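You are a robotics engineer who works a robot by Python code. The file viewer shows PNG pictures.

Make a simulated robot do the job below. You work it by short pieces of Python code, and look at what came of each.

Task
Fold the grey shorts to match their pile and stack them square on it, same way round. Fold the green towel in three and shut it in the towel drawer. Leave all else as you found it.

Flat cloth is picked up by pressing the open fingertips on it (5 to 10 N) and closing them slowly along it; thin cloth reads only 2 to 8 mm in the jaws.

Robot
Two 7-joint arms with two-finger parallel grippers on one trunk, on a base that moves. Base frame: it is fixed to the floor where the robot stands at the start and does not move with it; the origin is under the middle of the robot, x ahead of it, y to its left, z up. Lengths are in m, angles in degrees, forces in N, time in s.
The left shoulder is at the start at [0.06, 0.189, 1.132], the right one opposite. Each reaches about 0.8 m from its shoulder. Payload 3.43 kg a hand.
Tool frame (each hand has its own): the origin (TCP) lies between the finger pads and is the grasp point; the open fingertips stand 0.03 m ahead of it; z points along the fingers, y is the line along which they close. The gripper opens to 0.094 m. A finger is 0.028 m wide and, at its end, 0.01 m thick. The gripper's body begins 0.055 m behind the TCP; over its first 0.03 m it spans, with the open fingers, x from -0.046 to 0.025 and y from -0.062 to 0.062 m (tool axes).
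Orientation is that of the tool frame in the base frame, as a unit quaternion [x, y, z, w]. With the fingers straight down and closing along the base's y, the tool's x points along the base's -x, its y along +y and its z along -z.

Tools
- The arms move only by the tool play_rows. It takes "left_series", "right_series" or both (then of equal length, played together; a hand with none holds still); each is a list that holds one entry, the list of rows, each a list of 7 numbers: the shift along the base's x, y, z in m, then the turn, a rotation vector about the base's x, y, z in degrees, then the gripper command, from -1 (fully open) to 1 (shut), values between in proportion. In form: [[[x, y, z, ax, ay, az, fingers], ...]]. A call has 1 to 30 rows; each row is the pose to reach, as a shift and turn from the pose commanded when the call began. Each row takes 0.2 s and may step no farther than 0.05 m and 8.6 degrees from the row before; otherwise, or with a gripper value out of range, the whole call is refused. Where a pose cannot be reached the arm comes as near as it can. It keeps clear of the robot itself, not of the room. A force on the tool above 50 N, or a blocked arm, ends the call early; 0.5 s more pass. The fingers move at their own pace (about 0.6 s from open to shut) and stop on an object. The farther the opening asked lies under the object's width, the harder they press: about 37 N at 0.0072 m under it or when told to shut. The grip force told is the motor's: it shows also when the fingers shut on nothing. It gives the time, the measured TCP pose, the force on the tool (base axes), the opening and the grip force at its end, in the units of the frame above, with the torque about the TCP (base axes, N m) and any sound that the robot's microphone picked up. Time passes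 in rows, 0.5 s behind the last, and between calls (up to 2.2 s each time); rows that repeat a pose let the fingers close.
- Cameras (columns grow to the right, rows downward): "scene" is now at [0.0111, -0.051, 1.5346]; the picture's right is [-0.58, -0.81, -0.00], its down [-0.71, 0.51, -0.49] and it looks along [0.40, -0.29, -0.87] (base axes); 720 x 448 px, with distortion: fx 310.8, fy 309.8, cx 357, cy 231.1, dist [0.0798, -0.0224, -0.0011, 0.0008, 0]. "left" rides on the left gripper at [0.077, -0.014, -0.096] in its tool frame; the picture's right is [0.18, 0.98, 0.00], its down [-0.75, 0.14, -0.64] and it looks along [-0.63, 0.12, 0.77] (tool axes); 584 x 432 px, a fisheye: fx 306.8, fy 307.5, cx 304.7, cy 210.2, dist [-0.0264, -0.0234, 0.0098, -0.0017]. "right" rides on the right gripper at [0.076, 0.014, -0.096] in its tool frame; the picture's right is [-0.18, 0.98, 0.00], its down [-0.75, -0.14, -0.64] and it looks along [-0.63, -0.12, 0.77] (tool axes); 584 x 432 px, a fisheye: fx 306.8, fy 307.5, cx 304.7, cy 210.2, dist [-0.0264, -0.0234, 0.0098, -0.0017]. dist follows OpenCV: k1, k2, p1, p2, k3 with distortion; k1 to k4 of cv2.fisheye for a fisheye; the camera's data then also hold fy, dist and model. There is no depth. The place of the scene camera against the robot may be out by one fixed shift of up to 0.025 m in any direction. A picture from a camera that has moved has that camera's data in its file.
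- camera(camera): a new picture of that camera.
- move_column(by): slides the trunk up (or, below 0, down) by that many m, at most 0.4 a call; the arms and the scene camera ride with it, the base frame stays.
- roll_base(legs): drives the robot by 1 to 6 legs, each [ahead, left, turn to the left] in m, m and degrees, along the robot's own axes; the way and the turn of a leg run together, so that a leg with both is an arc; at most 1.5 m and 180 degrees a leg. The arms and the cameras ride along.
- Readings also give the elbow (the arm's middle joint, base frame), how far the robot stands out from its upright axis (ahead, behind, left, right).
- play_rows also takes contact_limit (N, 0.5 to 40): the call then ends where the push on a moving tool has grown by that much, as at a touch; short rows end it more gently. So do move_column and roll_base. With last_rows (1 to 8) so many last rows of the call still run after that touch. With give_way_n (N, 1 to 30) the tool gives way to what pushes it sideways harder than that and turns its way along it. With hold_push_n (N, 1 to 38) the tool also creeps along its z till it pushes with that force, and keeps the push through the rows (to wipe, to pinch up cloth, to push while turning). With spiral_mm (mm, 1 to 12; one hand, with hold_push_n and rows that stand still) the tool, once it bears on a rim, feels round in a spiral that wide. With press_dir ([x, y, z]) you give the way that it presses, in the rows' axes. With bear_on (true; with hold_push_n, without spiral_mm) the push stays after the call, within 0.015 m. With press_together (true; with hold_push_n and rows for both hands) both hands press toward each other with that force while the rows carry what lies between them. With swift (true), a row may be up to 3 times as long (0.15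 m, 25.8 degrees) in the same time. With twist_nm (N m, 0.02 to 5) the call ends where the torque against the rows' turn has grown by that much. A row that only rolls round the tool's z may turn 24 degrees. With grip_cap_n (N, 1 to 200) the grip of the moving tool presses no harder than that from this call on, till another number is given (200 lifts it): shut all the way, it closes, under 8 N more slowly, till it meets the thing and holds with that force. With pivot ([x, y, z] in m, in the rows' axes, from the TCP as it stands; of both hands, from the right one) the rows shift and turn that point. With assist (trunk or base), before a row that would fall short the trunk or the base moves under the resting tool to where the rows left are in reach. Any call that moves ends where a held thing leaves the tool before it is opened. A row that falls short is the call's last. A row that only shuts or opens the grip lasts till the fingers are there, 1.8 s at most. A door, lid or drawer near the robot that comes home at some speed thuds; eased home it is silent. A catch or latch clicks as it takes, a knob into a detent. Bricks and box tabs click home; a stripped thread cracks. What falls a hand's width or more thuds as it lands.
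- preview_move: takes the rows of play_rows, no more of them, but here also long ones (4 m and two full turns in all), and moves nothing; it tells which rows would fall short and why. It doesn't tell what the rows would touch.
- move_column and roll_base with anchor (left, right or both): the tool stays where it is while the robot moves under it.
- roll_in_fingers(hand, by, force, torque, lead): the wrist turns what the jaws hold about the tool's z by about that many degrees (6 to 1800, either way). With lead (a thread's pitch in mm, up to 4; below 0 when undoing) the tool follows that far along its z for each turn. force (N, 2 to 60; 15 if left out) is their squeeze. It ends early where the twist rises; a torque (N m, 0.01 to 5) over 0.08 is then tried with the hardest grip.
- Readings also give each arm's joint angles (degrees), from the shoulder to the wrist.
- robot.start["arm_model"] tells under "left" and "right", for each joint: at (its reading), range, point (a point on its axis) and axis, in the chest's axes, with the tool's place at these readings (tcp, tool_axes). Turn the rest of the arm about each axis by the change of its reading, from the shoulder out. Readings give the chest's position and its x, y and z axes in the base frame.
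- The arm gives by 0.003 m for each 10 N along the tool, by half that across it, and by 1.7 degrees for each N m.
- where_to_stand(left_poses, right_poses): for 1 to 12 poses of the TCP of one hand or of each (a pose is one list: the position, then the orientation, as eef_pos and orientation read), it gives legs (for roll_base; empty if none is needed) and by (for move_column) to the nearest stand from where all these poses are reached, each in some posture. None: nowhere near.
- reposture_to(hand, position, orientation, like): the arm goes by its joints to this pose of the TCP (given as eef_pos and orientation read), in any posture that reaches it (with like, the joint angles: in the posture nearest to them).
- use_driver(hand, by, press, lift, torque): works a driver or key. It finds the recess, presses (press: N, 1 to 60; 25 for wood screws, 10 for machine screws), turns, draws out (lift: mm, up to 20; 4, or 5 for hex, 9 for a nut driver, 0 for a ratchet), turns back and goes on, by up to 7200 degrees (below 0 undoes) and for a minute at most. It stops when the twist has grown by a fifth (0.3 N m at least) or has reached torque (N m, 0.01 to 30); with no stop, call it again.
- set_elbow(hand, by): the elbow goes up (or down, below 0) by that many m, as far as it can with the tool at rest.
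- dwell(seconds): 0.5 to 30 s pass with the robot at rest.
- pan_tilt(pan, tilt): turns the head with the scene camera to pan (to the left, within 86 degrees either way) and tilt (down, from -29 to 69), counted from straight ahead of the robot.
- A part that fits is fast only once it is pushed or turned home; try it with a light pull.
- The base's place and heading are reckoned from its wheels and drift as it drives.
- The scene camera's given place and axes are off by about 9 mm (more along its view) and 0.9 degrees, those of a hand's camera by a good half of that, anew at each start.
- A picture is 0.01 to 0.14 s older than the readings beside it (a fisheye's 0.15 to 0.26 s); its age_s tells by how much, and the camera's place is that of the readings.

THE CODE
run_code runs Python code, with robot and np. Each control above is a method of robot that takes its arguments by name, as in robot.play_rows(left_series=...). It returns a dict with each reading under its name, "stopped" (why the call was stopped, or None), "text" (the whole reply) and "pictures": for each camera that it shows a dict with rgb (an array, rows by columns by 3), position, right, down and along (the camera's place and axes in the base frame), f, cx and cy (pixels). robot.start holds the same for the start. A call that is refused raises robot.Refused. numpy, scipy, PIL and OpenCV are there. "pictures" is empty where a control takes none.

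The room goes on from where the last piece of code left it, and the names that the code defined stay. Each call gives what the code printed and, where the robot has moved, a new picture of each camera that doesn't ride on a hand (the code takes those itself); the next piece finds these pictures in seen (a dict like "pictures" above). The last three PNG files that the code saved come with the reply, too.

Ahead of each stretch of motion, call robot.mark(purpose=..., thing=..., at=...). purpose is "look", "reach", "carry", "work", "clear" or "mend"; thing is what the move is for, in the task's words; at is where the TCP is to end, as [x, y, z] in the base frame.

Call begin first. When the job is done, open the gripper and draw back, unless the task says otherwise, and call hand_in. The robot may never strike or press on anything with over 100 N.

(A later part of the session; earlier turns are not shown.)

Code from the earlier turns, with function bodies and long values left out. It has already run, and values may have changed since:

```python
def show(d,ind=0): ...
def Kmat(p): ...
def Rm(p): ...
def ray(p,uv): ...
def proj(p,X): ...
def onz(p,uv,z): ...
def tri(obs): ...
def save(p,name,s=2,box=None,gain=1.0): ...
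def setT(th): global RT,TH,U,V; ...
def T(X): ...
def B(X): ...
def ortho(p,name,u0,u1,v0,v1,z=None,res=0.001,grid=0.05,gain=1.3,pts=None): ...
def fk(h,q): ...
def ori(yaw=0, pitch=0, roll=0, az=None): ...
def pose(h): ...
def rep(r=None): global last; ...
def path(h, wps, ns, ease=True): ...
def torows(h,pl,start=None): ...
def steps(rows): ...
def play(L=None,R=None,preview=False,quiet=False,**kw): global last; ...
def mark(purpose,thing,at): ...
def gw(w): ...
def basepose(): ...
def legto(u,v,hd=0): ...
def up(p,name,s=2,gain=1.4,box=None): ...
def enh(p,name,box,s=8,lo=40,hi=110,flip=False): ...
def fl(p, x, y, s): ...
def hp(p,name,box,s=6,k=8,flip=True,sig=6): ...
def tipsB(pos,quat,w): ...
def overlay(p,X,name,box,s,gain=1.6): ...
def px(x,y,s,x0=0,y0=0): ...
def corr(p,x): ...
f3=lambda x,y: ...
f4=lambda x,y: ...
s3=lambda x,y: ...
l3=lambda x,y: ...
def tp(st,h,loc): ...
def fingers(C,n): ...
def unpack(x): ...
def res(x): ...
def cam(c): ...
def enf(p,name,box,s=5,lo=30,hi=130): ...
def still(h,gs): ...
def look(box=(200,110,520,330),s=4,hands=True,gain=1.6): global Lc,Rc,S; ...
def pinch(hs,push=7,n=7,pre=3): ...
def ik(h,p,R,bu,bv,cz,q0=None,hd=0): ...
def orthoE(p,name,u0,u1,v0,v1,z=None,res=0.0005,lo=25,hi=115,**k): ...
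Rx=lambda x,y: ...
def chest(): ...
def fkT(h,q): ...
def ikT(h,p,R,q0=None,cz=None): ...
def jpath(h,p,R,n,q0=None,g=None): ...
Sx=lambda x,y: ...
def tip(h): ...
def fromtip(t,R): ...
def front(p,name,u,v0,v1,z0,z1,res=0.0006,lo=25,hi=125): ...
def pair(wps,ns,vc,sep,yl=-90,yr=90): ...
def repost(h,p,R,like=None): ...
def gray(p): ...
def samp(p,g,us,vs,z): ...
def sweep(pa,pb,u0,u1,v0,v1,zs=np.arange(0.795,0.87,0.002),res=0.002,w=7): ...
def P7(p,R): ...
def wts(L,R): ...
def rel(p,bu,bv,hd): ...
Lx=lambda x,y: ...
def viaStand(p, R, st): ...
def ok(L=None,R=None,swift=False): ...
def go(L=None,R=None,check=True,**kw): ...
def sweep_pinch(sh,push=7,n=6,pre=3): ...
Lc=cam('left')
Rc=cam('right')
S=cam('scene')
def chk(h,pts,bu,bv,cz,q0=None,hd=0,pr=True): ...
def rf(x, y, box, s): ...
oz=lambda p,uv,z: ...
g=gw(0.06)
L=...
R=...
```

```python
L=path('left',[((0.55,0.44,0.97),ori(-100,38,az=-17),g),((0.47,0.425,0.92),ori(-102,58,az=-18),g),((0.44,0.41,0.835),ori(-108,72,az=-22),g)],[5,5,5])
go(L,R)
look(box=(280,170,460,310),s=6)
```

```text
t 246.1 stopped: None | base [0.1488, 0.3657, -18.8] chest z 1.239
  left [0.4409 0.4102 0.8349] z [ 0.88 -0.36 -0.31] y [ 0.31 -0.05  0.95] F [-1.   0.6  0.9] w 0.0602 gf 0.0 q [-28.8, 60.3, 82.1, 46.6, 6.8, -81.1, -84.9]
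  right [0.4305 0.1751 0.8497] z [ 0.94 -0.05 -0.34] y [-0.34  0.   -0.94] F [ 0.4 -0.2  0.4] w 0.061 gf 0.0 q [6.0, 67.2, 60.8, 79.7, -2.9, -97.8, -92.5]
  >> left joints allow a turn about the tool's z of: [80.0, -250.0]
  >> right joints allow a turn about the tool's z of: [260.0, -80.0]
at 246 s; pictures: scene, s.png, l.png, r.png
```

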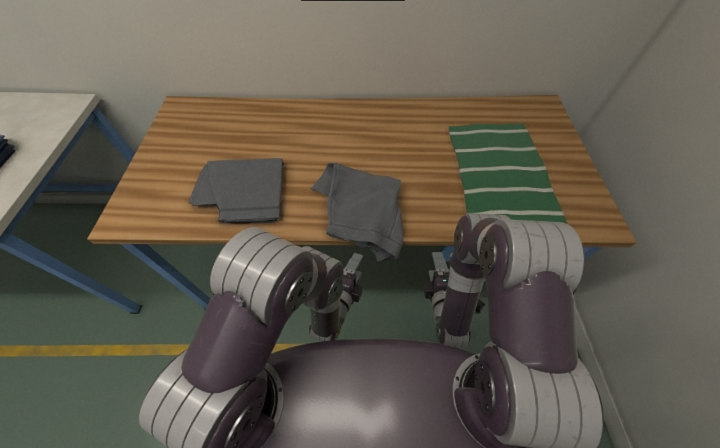

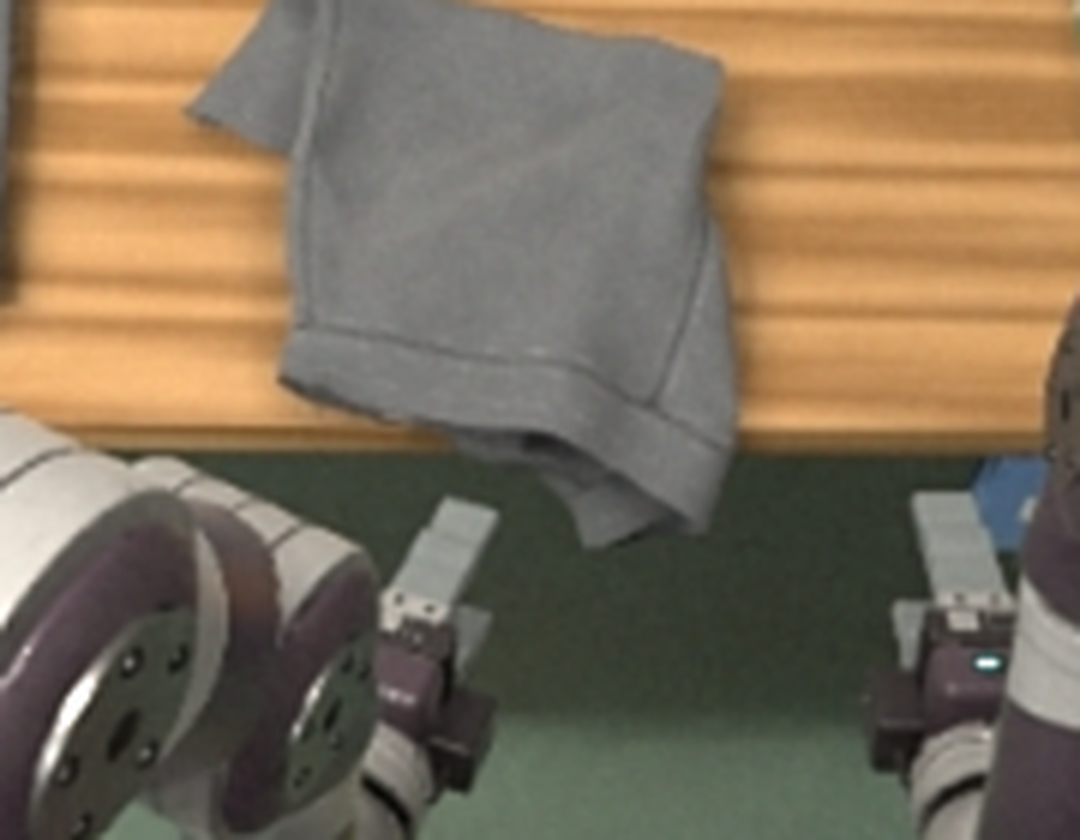

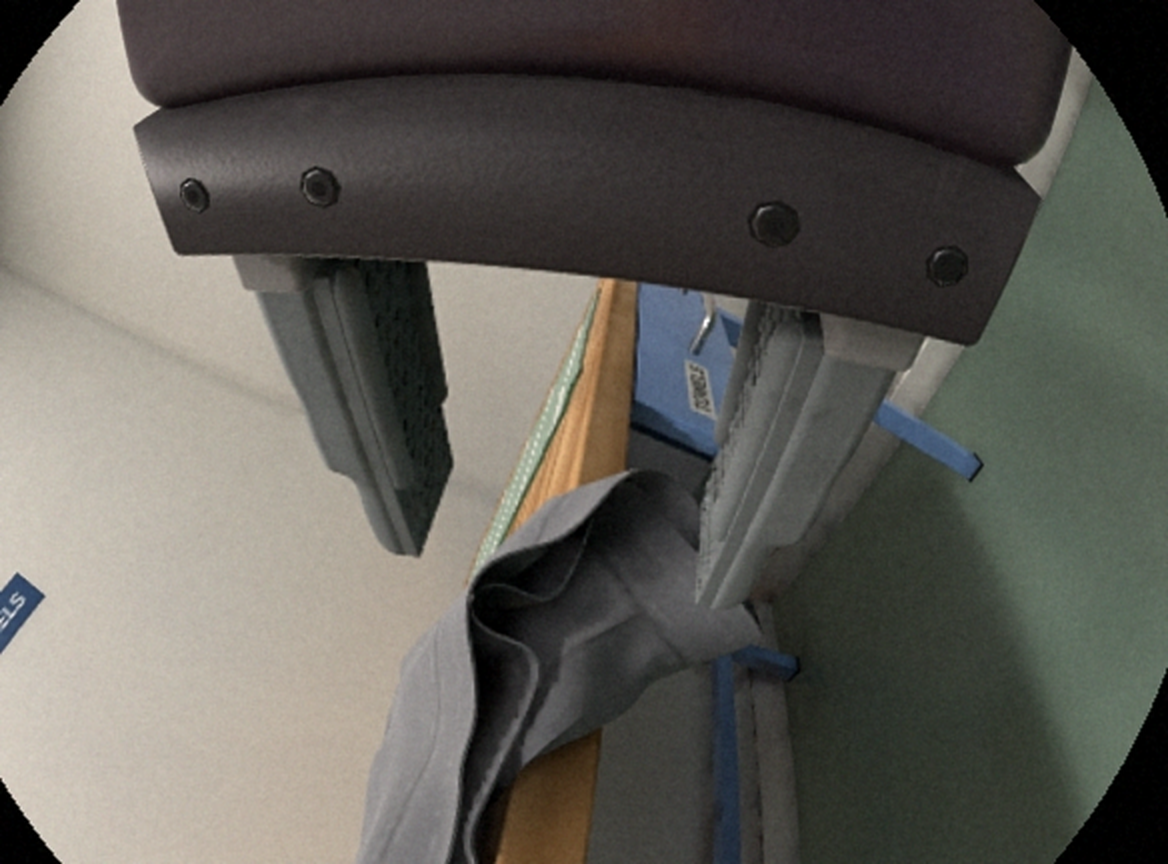

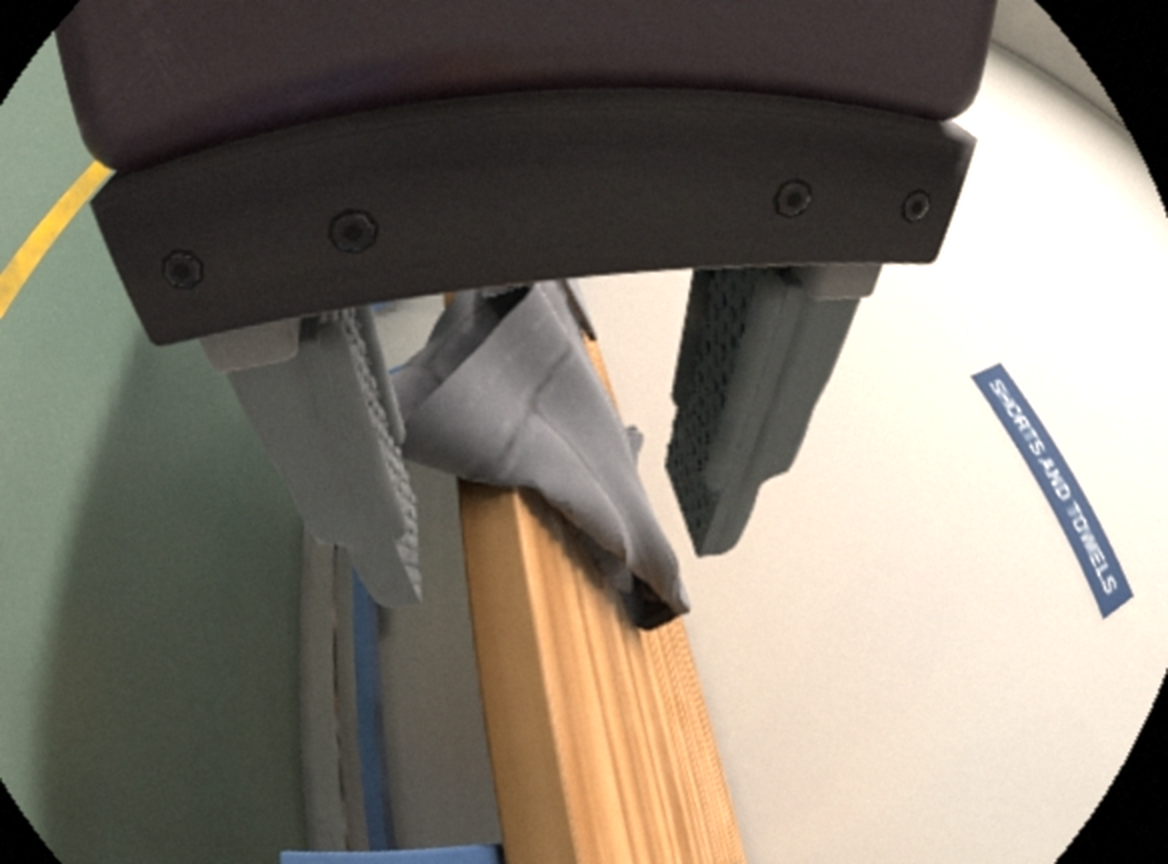

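```python
front(Lc,'f1.png',0.53,0.22,0.56,0.71,0.88,res=0.0003,lo=25,hi=150)
front(Rc,'f2.png',0.53,0.20,0.50,0.71,0.88,res=0.0003,lo=25,hi=190)
```

```text
at 246 s; pictures: f1.png, f2.png
```

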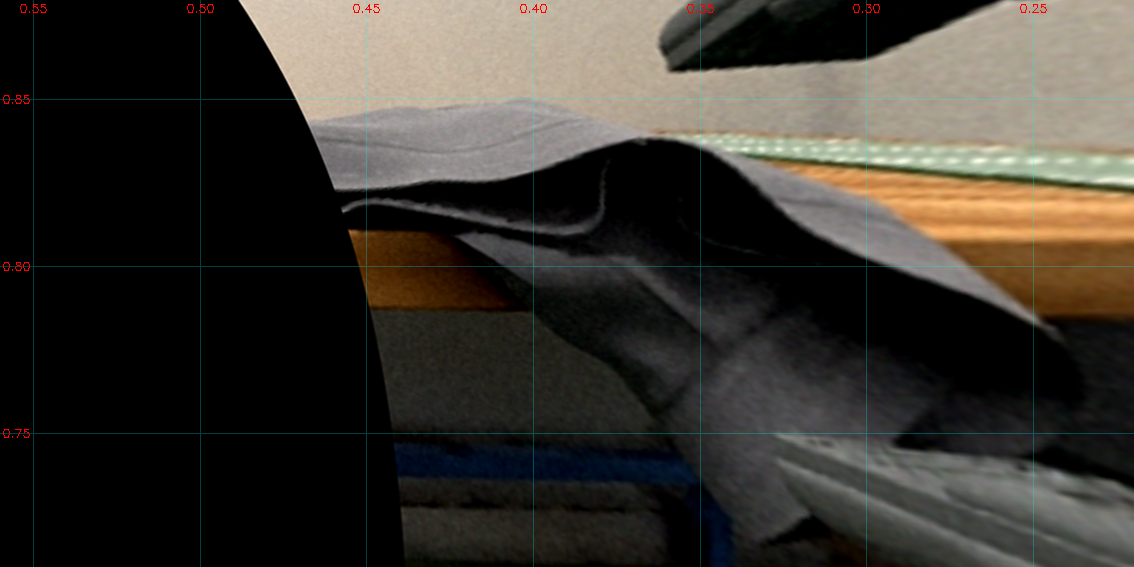

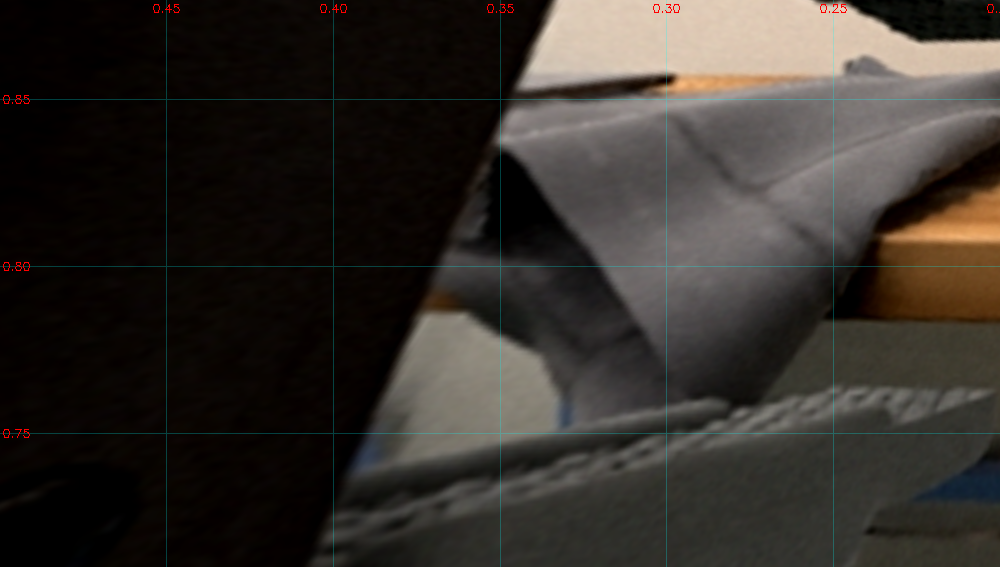

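```python
f2=lambda x,y:(583-x/2,431-y/2)
sp=lambda x,y:(280+x/6,170+y/6)
def tr(obs):
    r=tri(obs)
    return r
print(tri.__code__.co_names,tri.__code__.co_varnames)
print('junction',tr([(S,sp(655,402)),(Rc,f2(533,408))]))
print('arch',tr([(S,sp(550,432)),(Rc,f2(535,287)),(Lc,f2(472,592))]))
print('foldtip',tr([(S,sp(702,533)),(Lc,f2(632,468))]))
print('lowtip',tr([(S,sp(588,548)),(Lc,f2(757,643))]))
enf(Lc,'l2.png',(200,215,400,400),s=6,lo=15,hi=130)
enf(Rc,'r2.png',(180,130,360,330),s=5,lo=25,hi=200)
```

```text
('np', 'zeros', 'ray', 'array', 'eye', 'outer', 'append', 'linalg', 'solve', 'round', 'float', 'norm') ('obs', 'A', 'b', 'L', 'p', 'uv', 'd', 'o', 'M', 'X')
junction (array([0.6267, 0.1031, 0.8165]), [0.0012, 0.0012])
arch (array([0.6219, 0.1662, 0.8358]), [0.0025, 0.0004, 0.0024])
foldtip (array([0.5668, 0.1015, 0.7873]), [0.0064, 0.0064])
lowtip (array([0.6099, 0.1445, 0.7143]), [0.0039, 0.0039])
at 246 s; pictures: l2.png, r2.png
```

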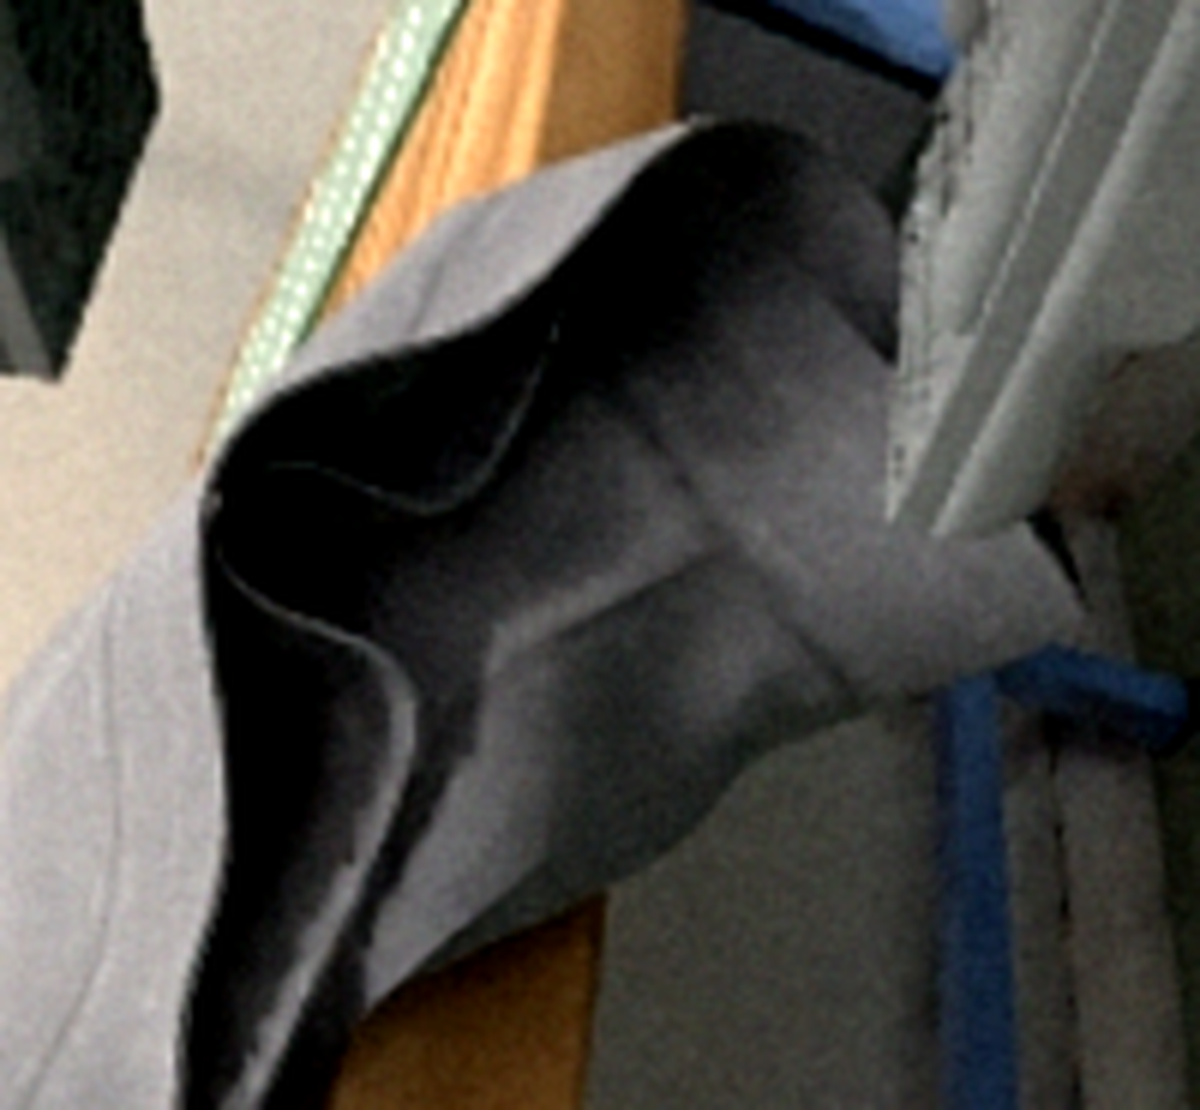

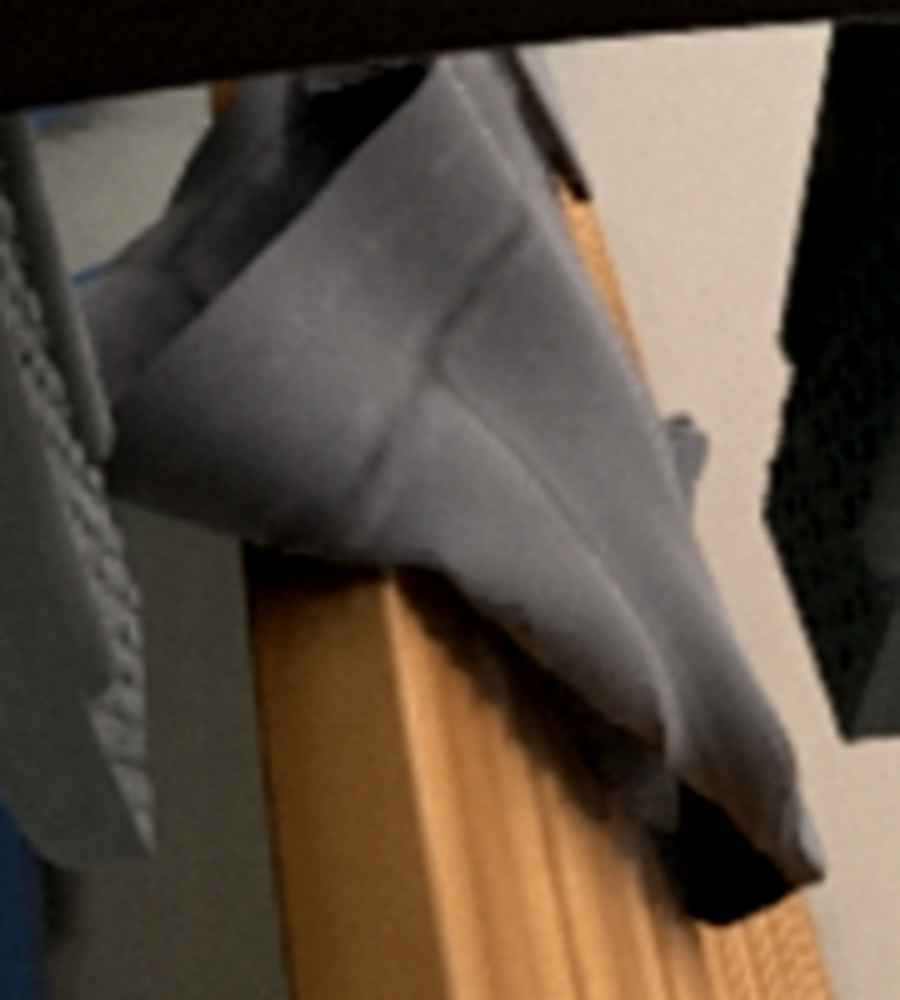

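```python
Rr=ori(92,84,az=2)
pr=np.array([0.503,0.318,0.812])-Rr.apply([0,0,0.03])
Rl=ori(-28,80,az=-28)
print(Rr.apply([1,0,0]),Rl.apply([1,0,0]),Rl.apply([0,1,0]))
L=path('left',[((0.445,0.48,0.83),Rl,gw(0.09))],[14])
R=path('right',[((0.445,0.27,0.825),ori(91,80,az=1),gw(0.052)),(pr,Rr,gw(0.052))],[9,5])
mark('reach','grey shorts',pr)
go(L,R)
look(box=(320,190,460,300),s=8)
```

```text
[ 0.0349 -0.9994  0.    ] [-0.1533  0.0815 -0.9848] [0.4695 0.8829 0.    ]
t 250.0 stopped: None | base [0.1488, 0.3657, -18.8] chest z 1.2393
  left [0.4453 0.4811 0.8293] z [ 0.87 -0.47 -0.17] y [ 0.47  0.88 -0.  ] F [-1.3  0.4  0.8] w 0.0901 gf 0.0 q [-1.1, 70.9, 77.8, 43.1, -26.4, -90.6, -5.2]
  right [0.4737 0.3178 0.815 ] z [ 0.99  0.03 -0.11] y [-0.11 -0.01 -0.99] F [ 0.4 -0.1  0.1] w 0.052 gf 0.1 q [-30.2, 86.8, 50.1, 56.1, 28.0, -95.5, -84.1]
  >> left joints allow a turn about the tool's z of: [170.0, -180.0]
  >> right joints allow a turn about the tool's z of: [260.0, -90.0]
at 250 s; pictures: scene, s.png, l.png, r.png
```

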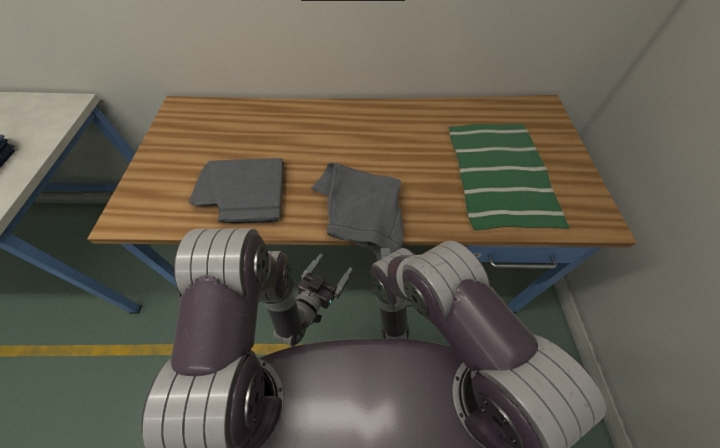

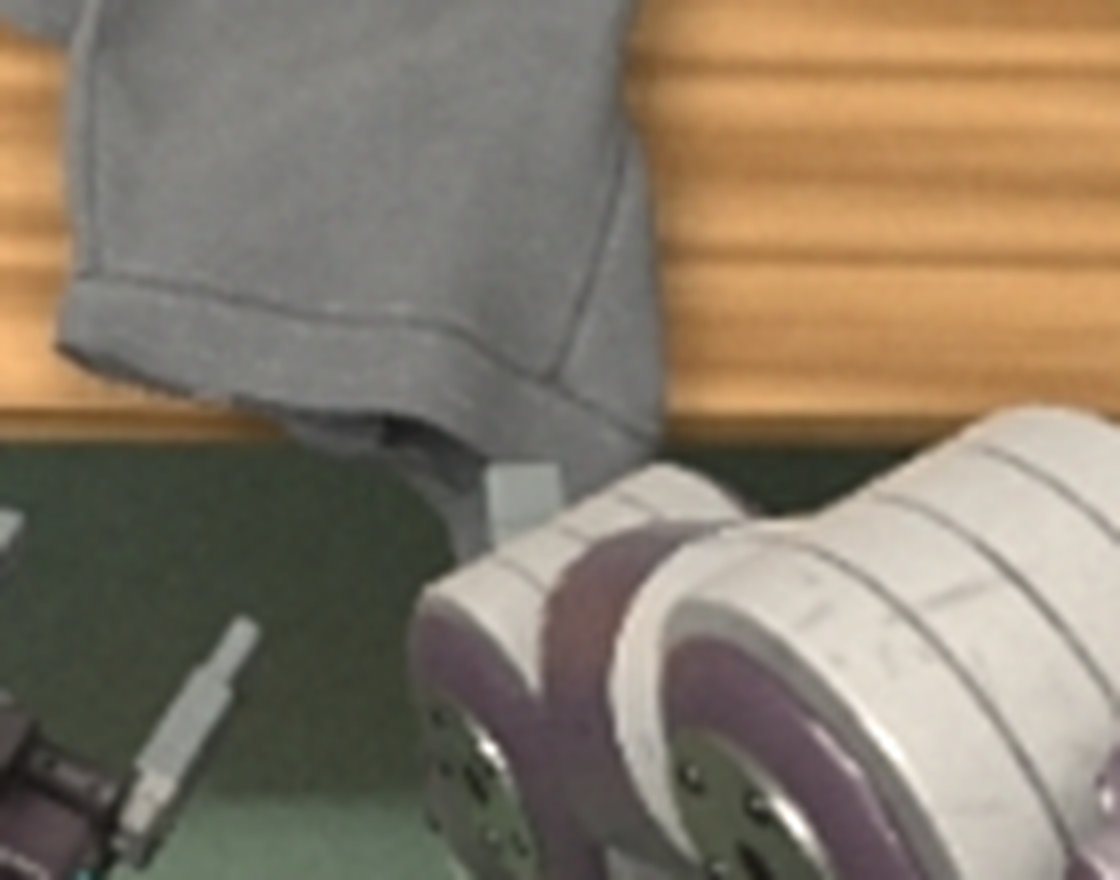

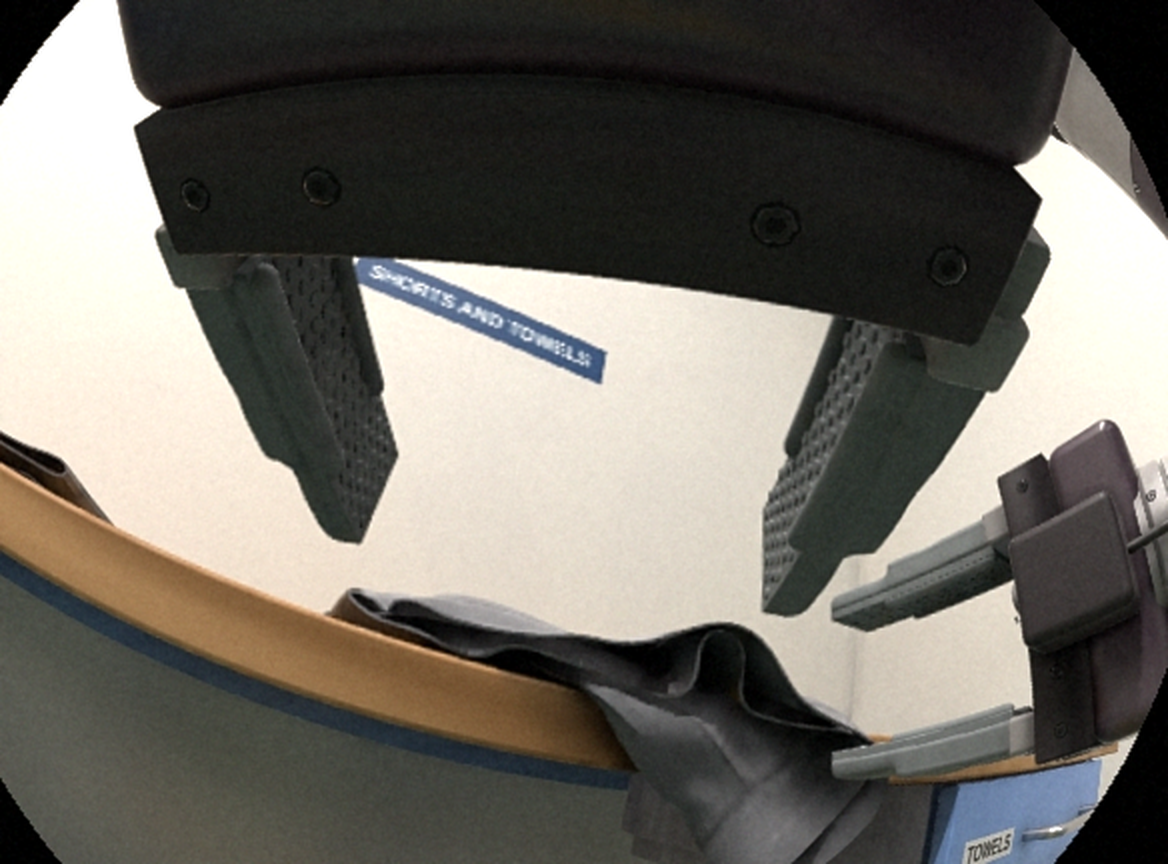

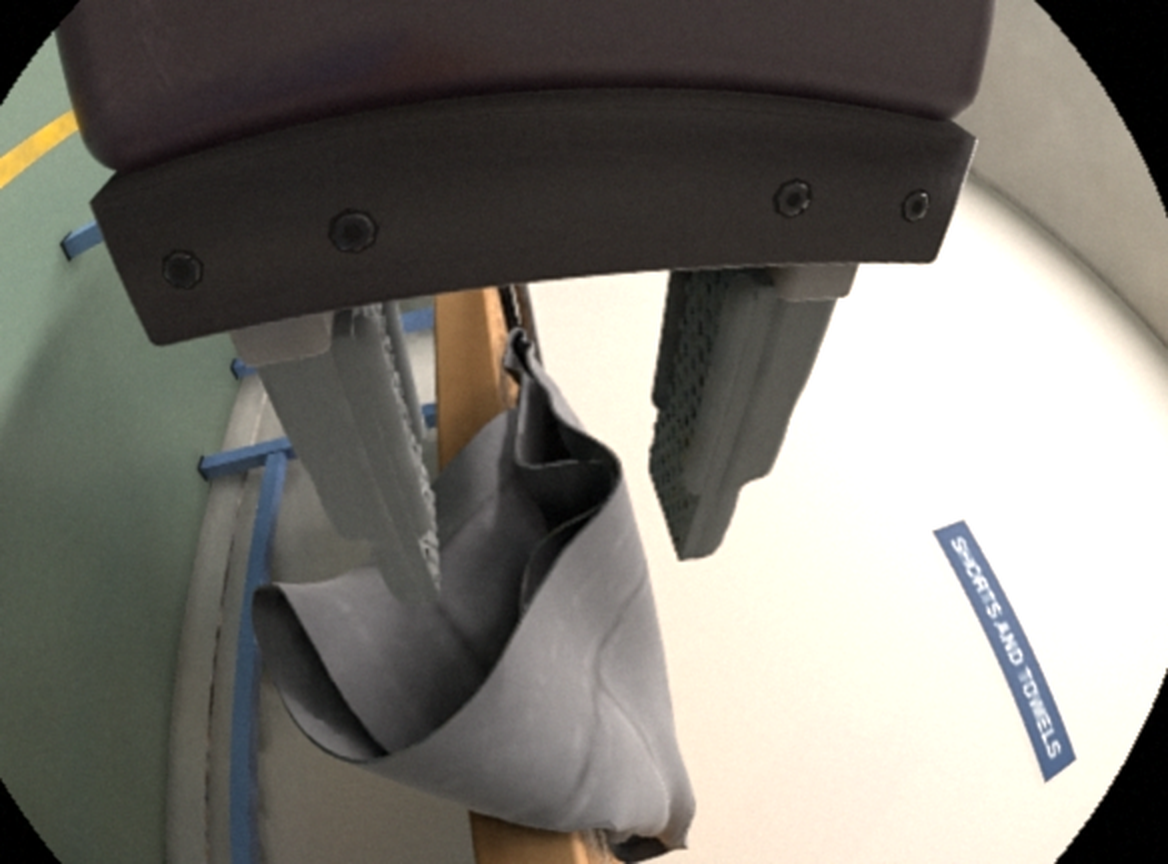

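```python
ft=lambda t,R: np.array(t,float)-R.apply([0,0,0.03])   # TCP from fingertip point
mark('mend','grey shorts',ft((0.553,0.316,0.824),Rr))
R=path('right',[(ft((0.535,0.317,0.812),Rr),Rr,gw(0.052)),(ft((0.545,0.316,0.820),Rr),Rr,gw(0.028)),(ft((0.553,0.316,0.824),Rr),Rr,1),(ft((0.553,0.316,0.826),Rr),Rr,1)],[4,3,4,2])
go(None,R)
look(box=(320,190,460,300),s=8)
```

```text
t 253.1 stopped: None | base [0.1488, 0.3657, -18.8] chest z 1.2393
  left [0.4453 0.4811 0.8293] z [ 0.87 -0.47 -0.17] y [ 0.47  0.88 -0.  ] F [-1.1  0.4  0.7] w 0.0901 gf 0.1 q [-1.1, 70.9, 77.8, 43.1, -26.4, -90.6, -5.2]
  right [0.523  0.3144 0.8294] z [ 0.99  0.04 -0.1 ] y [-0.1  -0.   -0.99] F [ 0.4 -0.3 -0.2] w 0.0041 gf 37.6 q [-23.8, 84.4, 46.9, 55.6, 21.1, -90.5, -87.5]
  >> right joints allow a turn about the tool's z of: [260.0, -80.0]
at 253 s; pictures: scene, s.png, l.png, r.png
```

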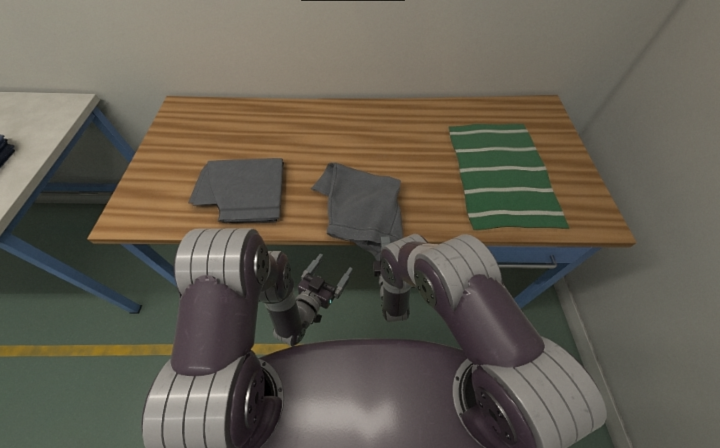

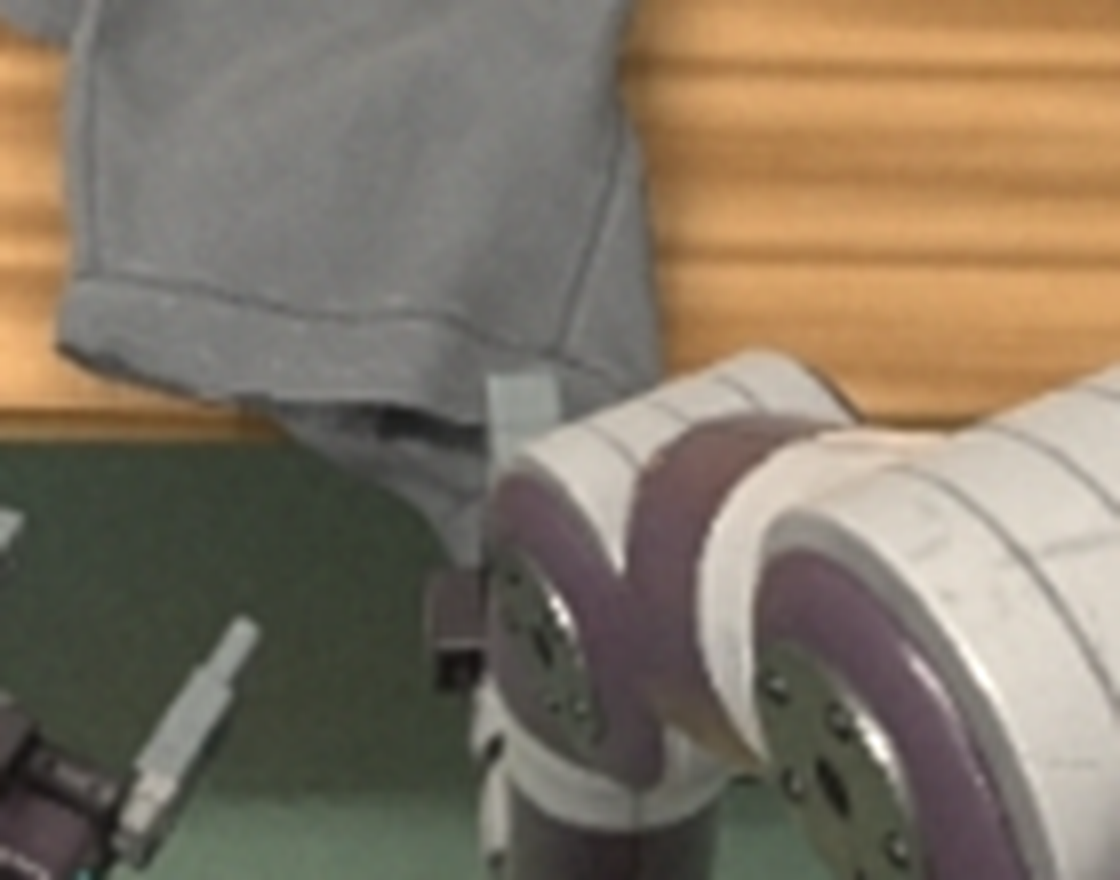

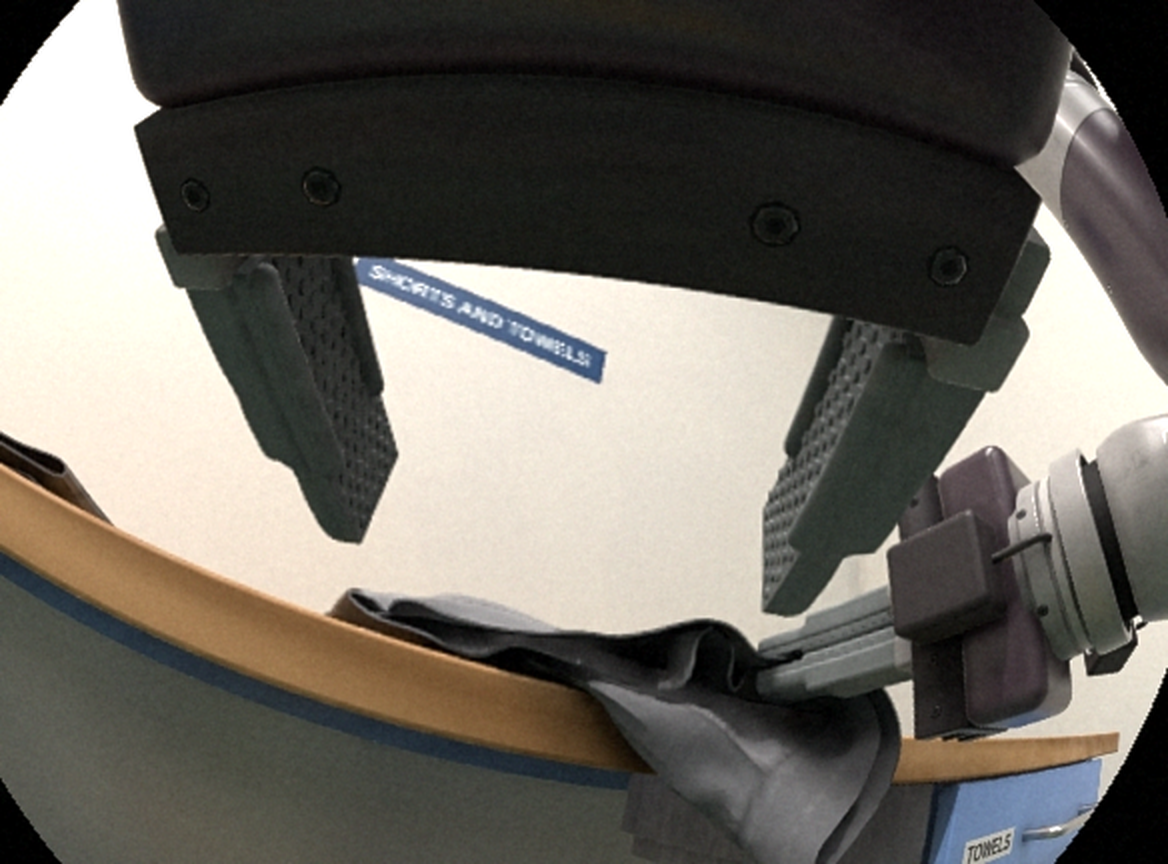

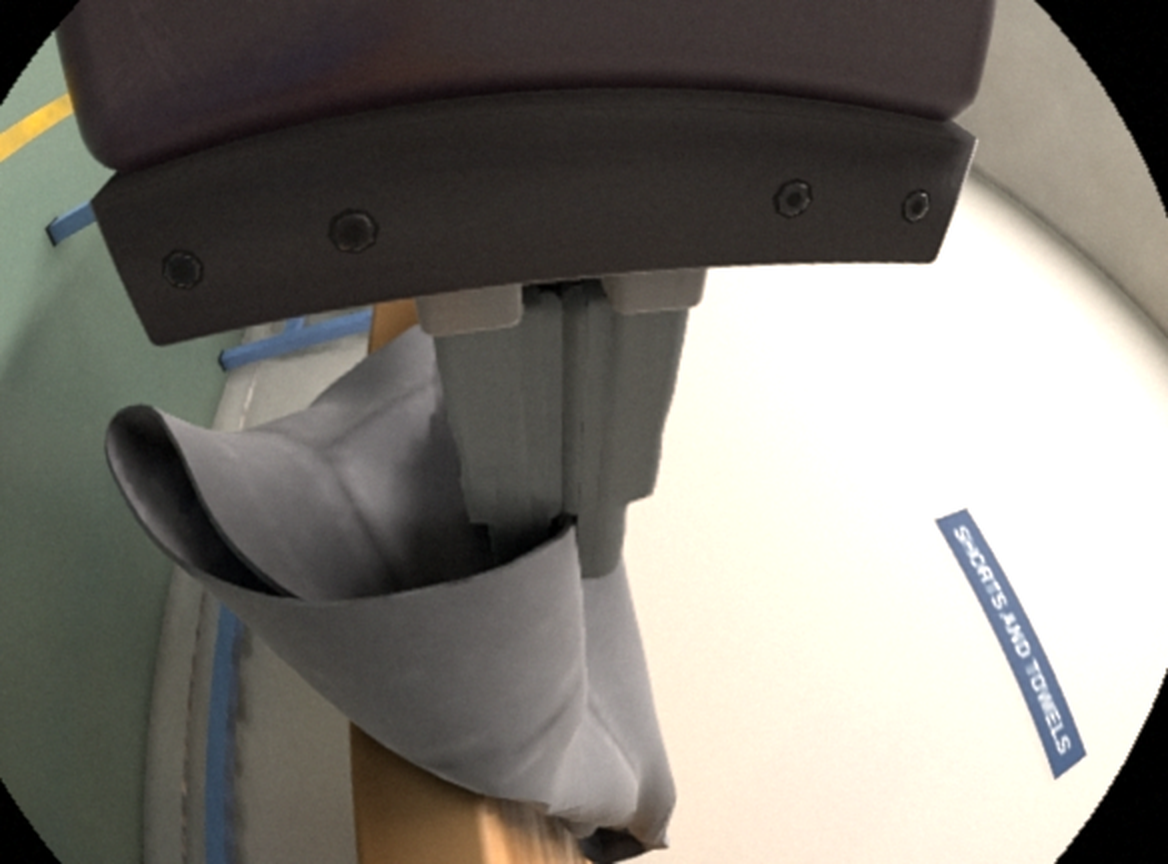

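```python
Rr=ori(97,68,az=8)
mark('mend','grey shorts',ft((0.545,0.39,1.01),Rr))
R=path('right',[(ft((0.55,0.335,0.91),ori(94,77,az=5)),ori(94,77,az=5),1),(ft((0.545,0.39,1.01),Rr),Rr,1)],[5,6])
L=path('left',[((0.44,0.51,0.83),ori(-28,80,az=-28),gw(0.09))],[11])
go(L,R)
look(box=(290,150,460,300),s=6)
```

```text
t 256.0 stopped: None | base [0.1488, 0.3657, -18.8] chest z 1.2423
  left [0.4401 0.5097 0.8295] z [ 0.87 -0.46 -0.17] y [ 0.47  0.88 -0.  ] F [-0.8  0.4  0.8] w 0.0901 gf 0.0 q [7.6, 71.8, 77.8, 42.8, -34.5, -90.3, -7.0]
  right [0.5182 0.3861 1.02  ] z [ 0.92  0.12 -0.37] y [-0.37 -0.04 -0.93] F [ 0.9 -0.  -1. ] w 0.0029 gf 35.4 q [-33.0, 34.5, 45.3, 99.3, 25.3, -67.3, -89.5]
  >> left joints allow a turn about the tool's z of: [170.0, -180.0]
  >> right joints allow a turn about the tool's z of: [270.0, -80.0]
at 256 s; pictures: scene, s.png, l.png, r.png
```

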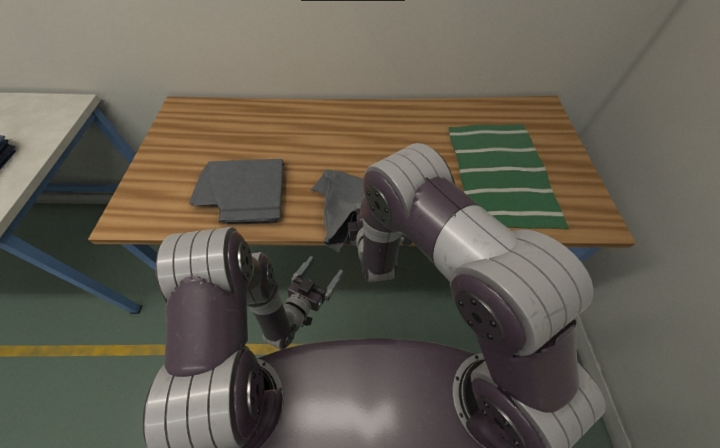

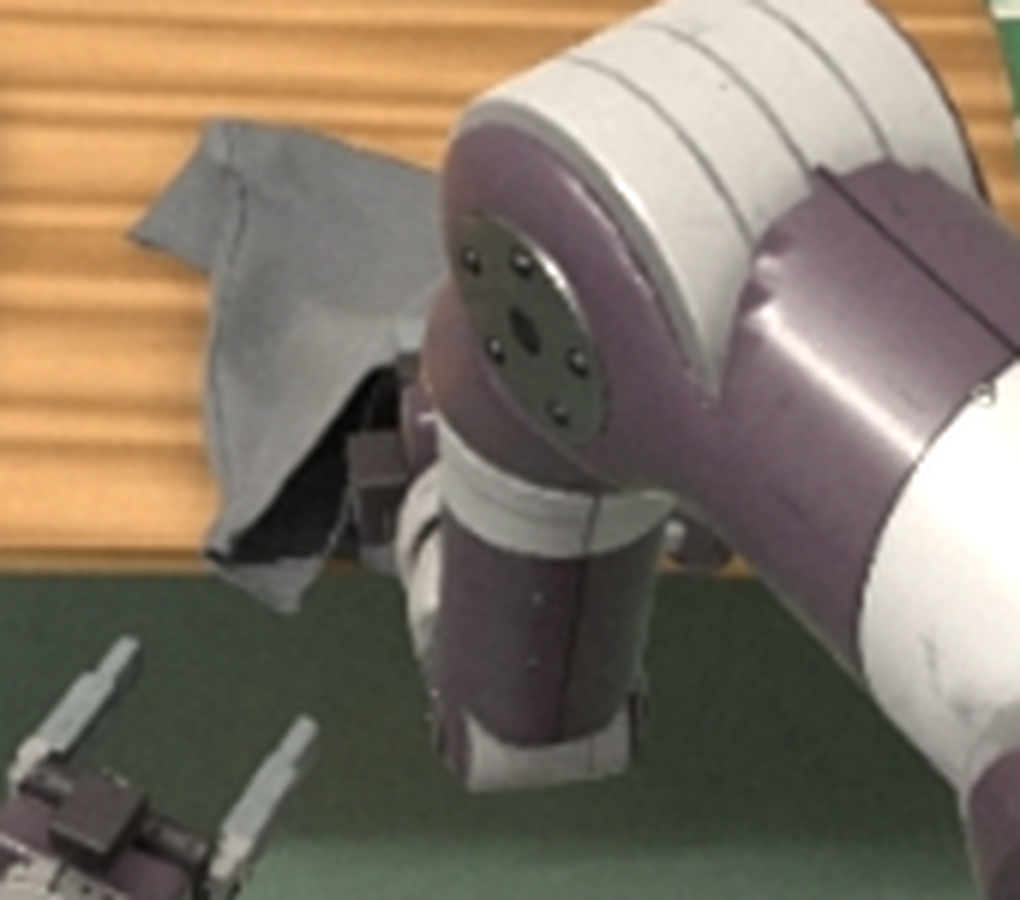

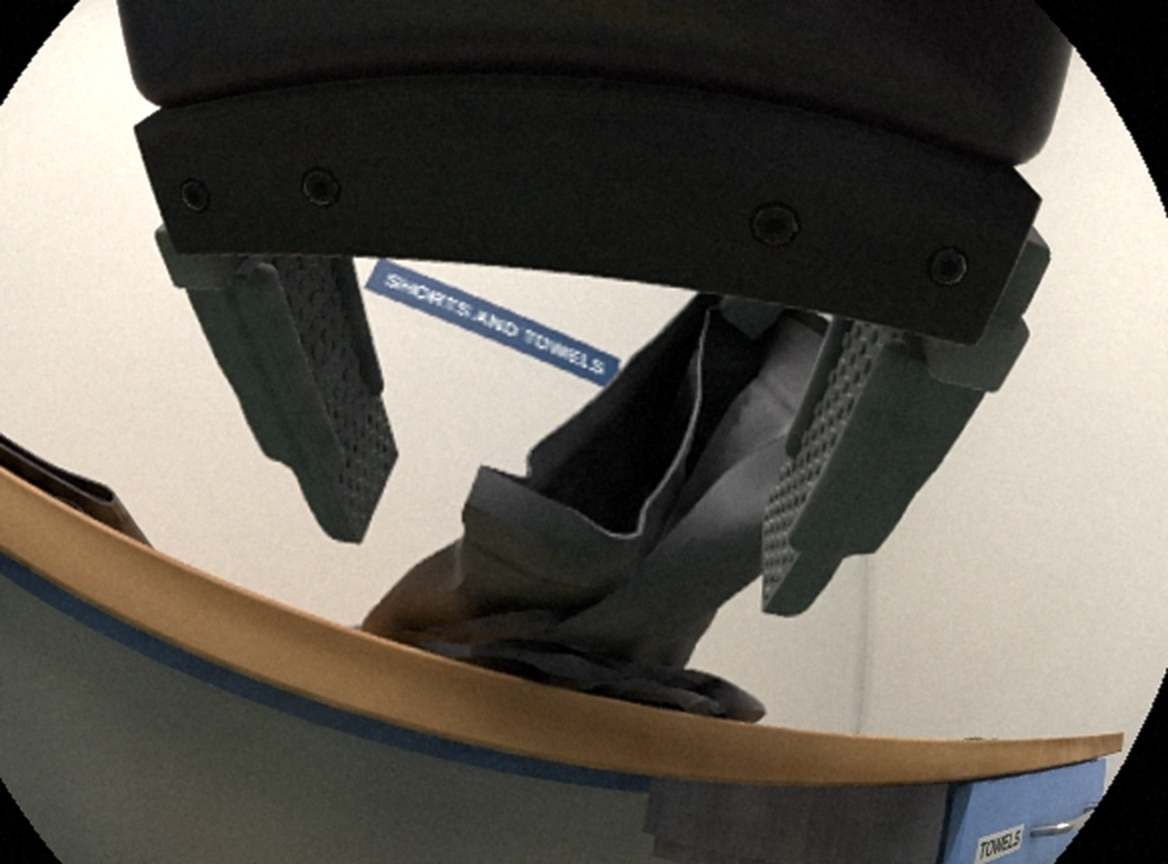

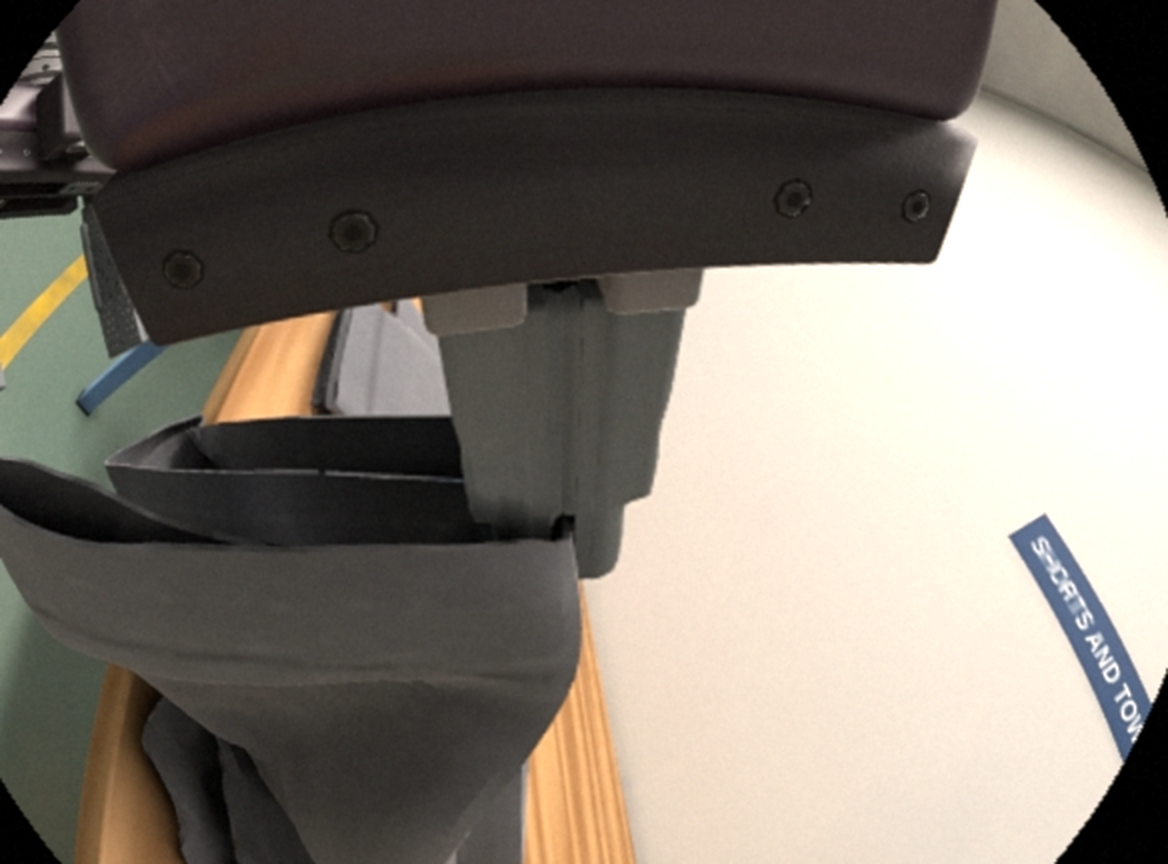

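```python
def tt(obs):
    X,e=tri(obs); return np.round(T(X),3),e
sp=lambda x,y:(290+x/6,150+y/6)
A=tt([(S,sp(207,555)),(Lc,f2(482,467))]);print('A',A)
Bq=tt([(S,sp(295,610)),(Lc,f2(635,535)),(Rc,f2(107,463))]);print('B',Bq)
print('A2',tt([(S,sp(228,555)),(Lc,f2(527,478)),(Rc,f2(200,428))]))
print('tip',tip('right'))
for z in (0.92,0.89,0.86,0.83): print(oz(Rc,f2(0,462),z),oz(Rc,f2(0,530),z))
front(Lc,'f1.png',0.53,0.25,0.58,0.78,1.04,res=0.0004,lo=10,hi=110)
enf(Rc,'r2.png',(0,170,300,432),s=4,lo=10,hi=120)
```

```text
A (array([0.525, 0.502, 0.861]), [0.0032, 0.0032])
B (array([0.5  , 0.457, 0.846]), [0.0016, 0.0011, 0.0007])
A2 (array([0.524, 0.489, 0.865]), [0.0028, 0.0015, 0.0036])
tip [0.5366 0.3885 1.0125]
[0.45, 0.376, 0.92] [0.457, 0.363, 0.92]
[0.454, 0.395, 0.89] [0.463, 0.378, 0.89]
[0.457, 0.413, 0.86] [0.468, 0.394, 0.86]
[0.461, 0.432, 0.83] [0.473, 0.409, 0.83]
at 256 s; pictures: f1.png, r2.png
```

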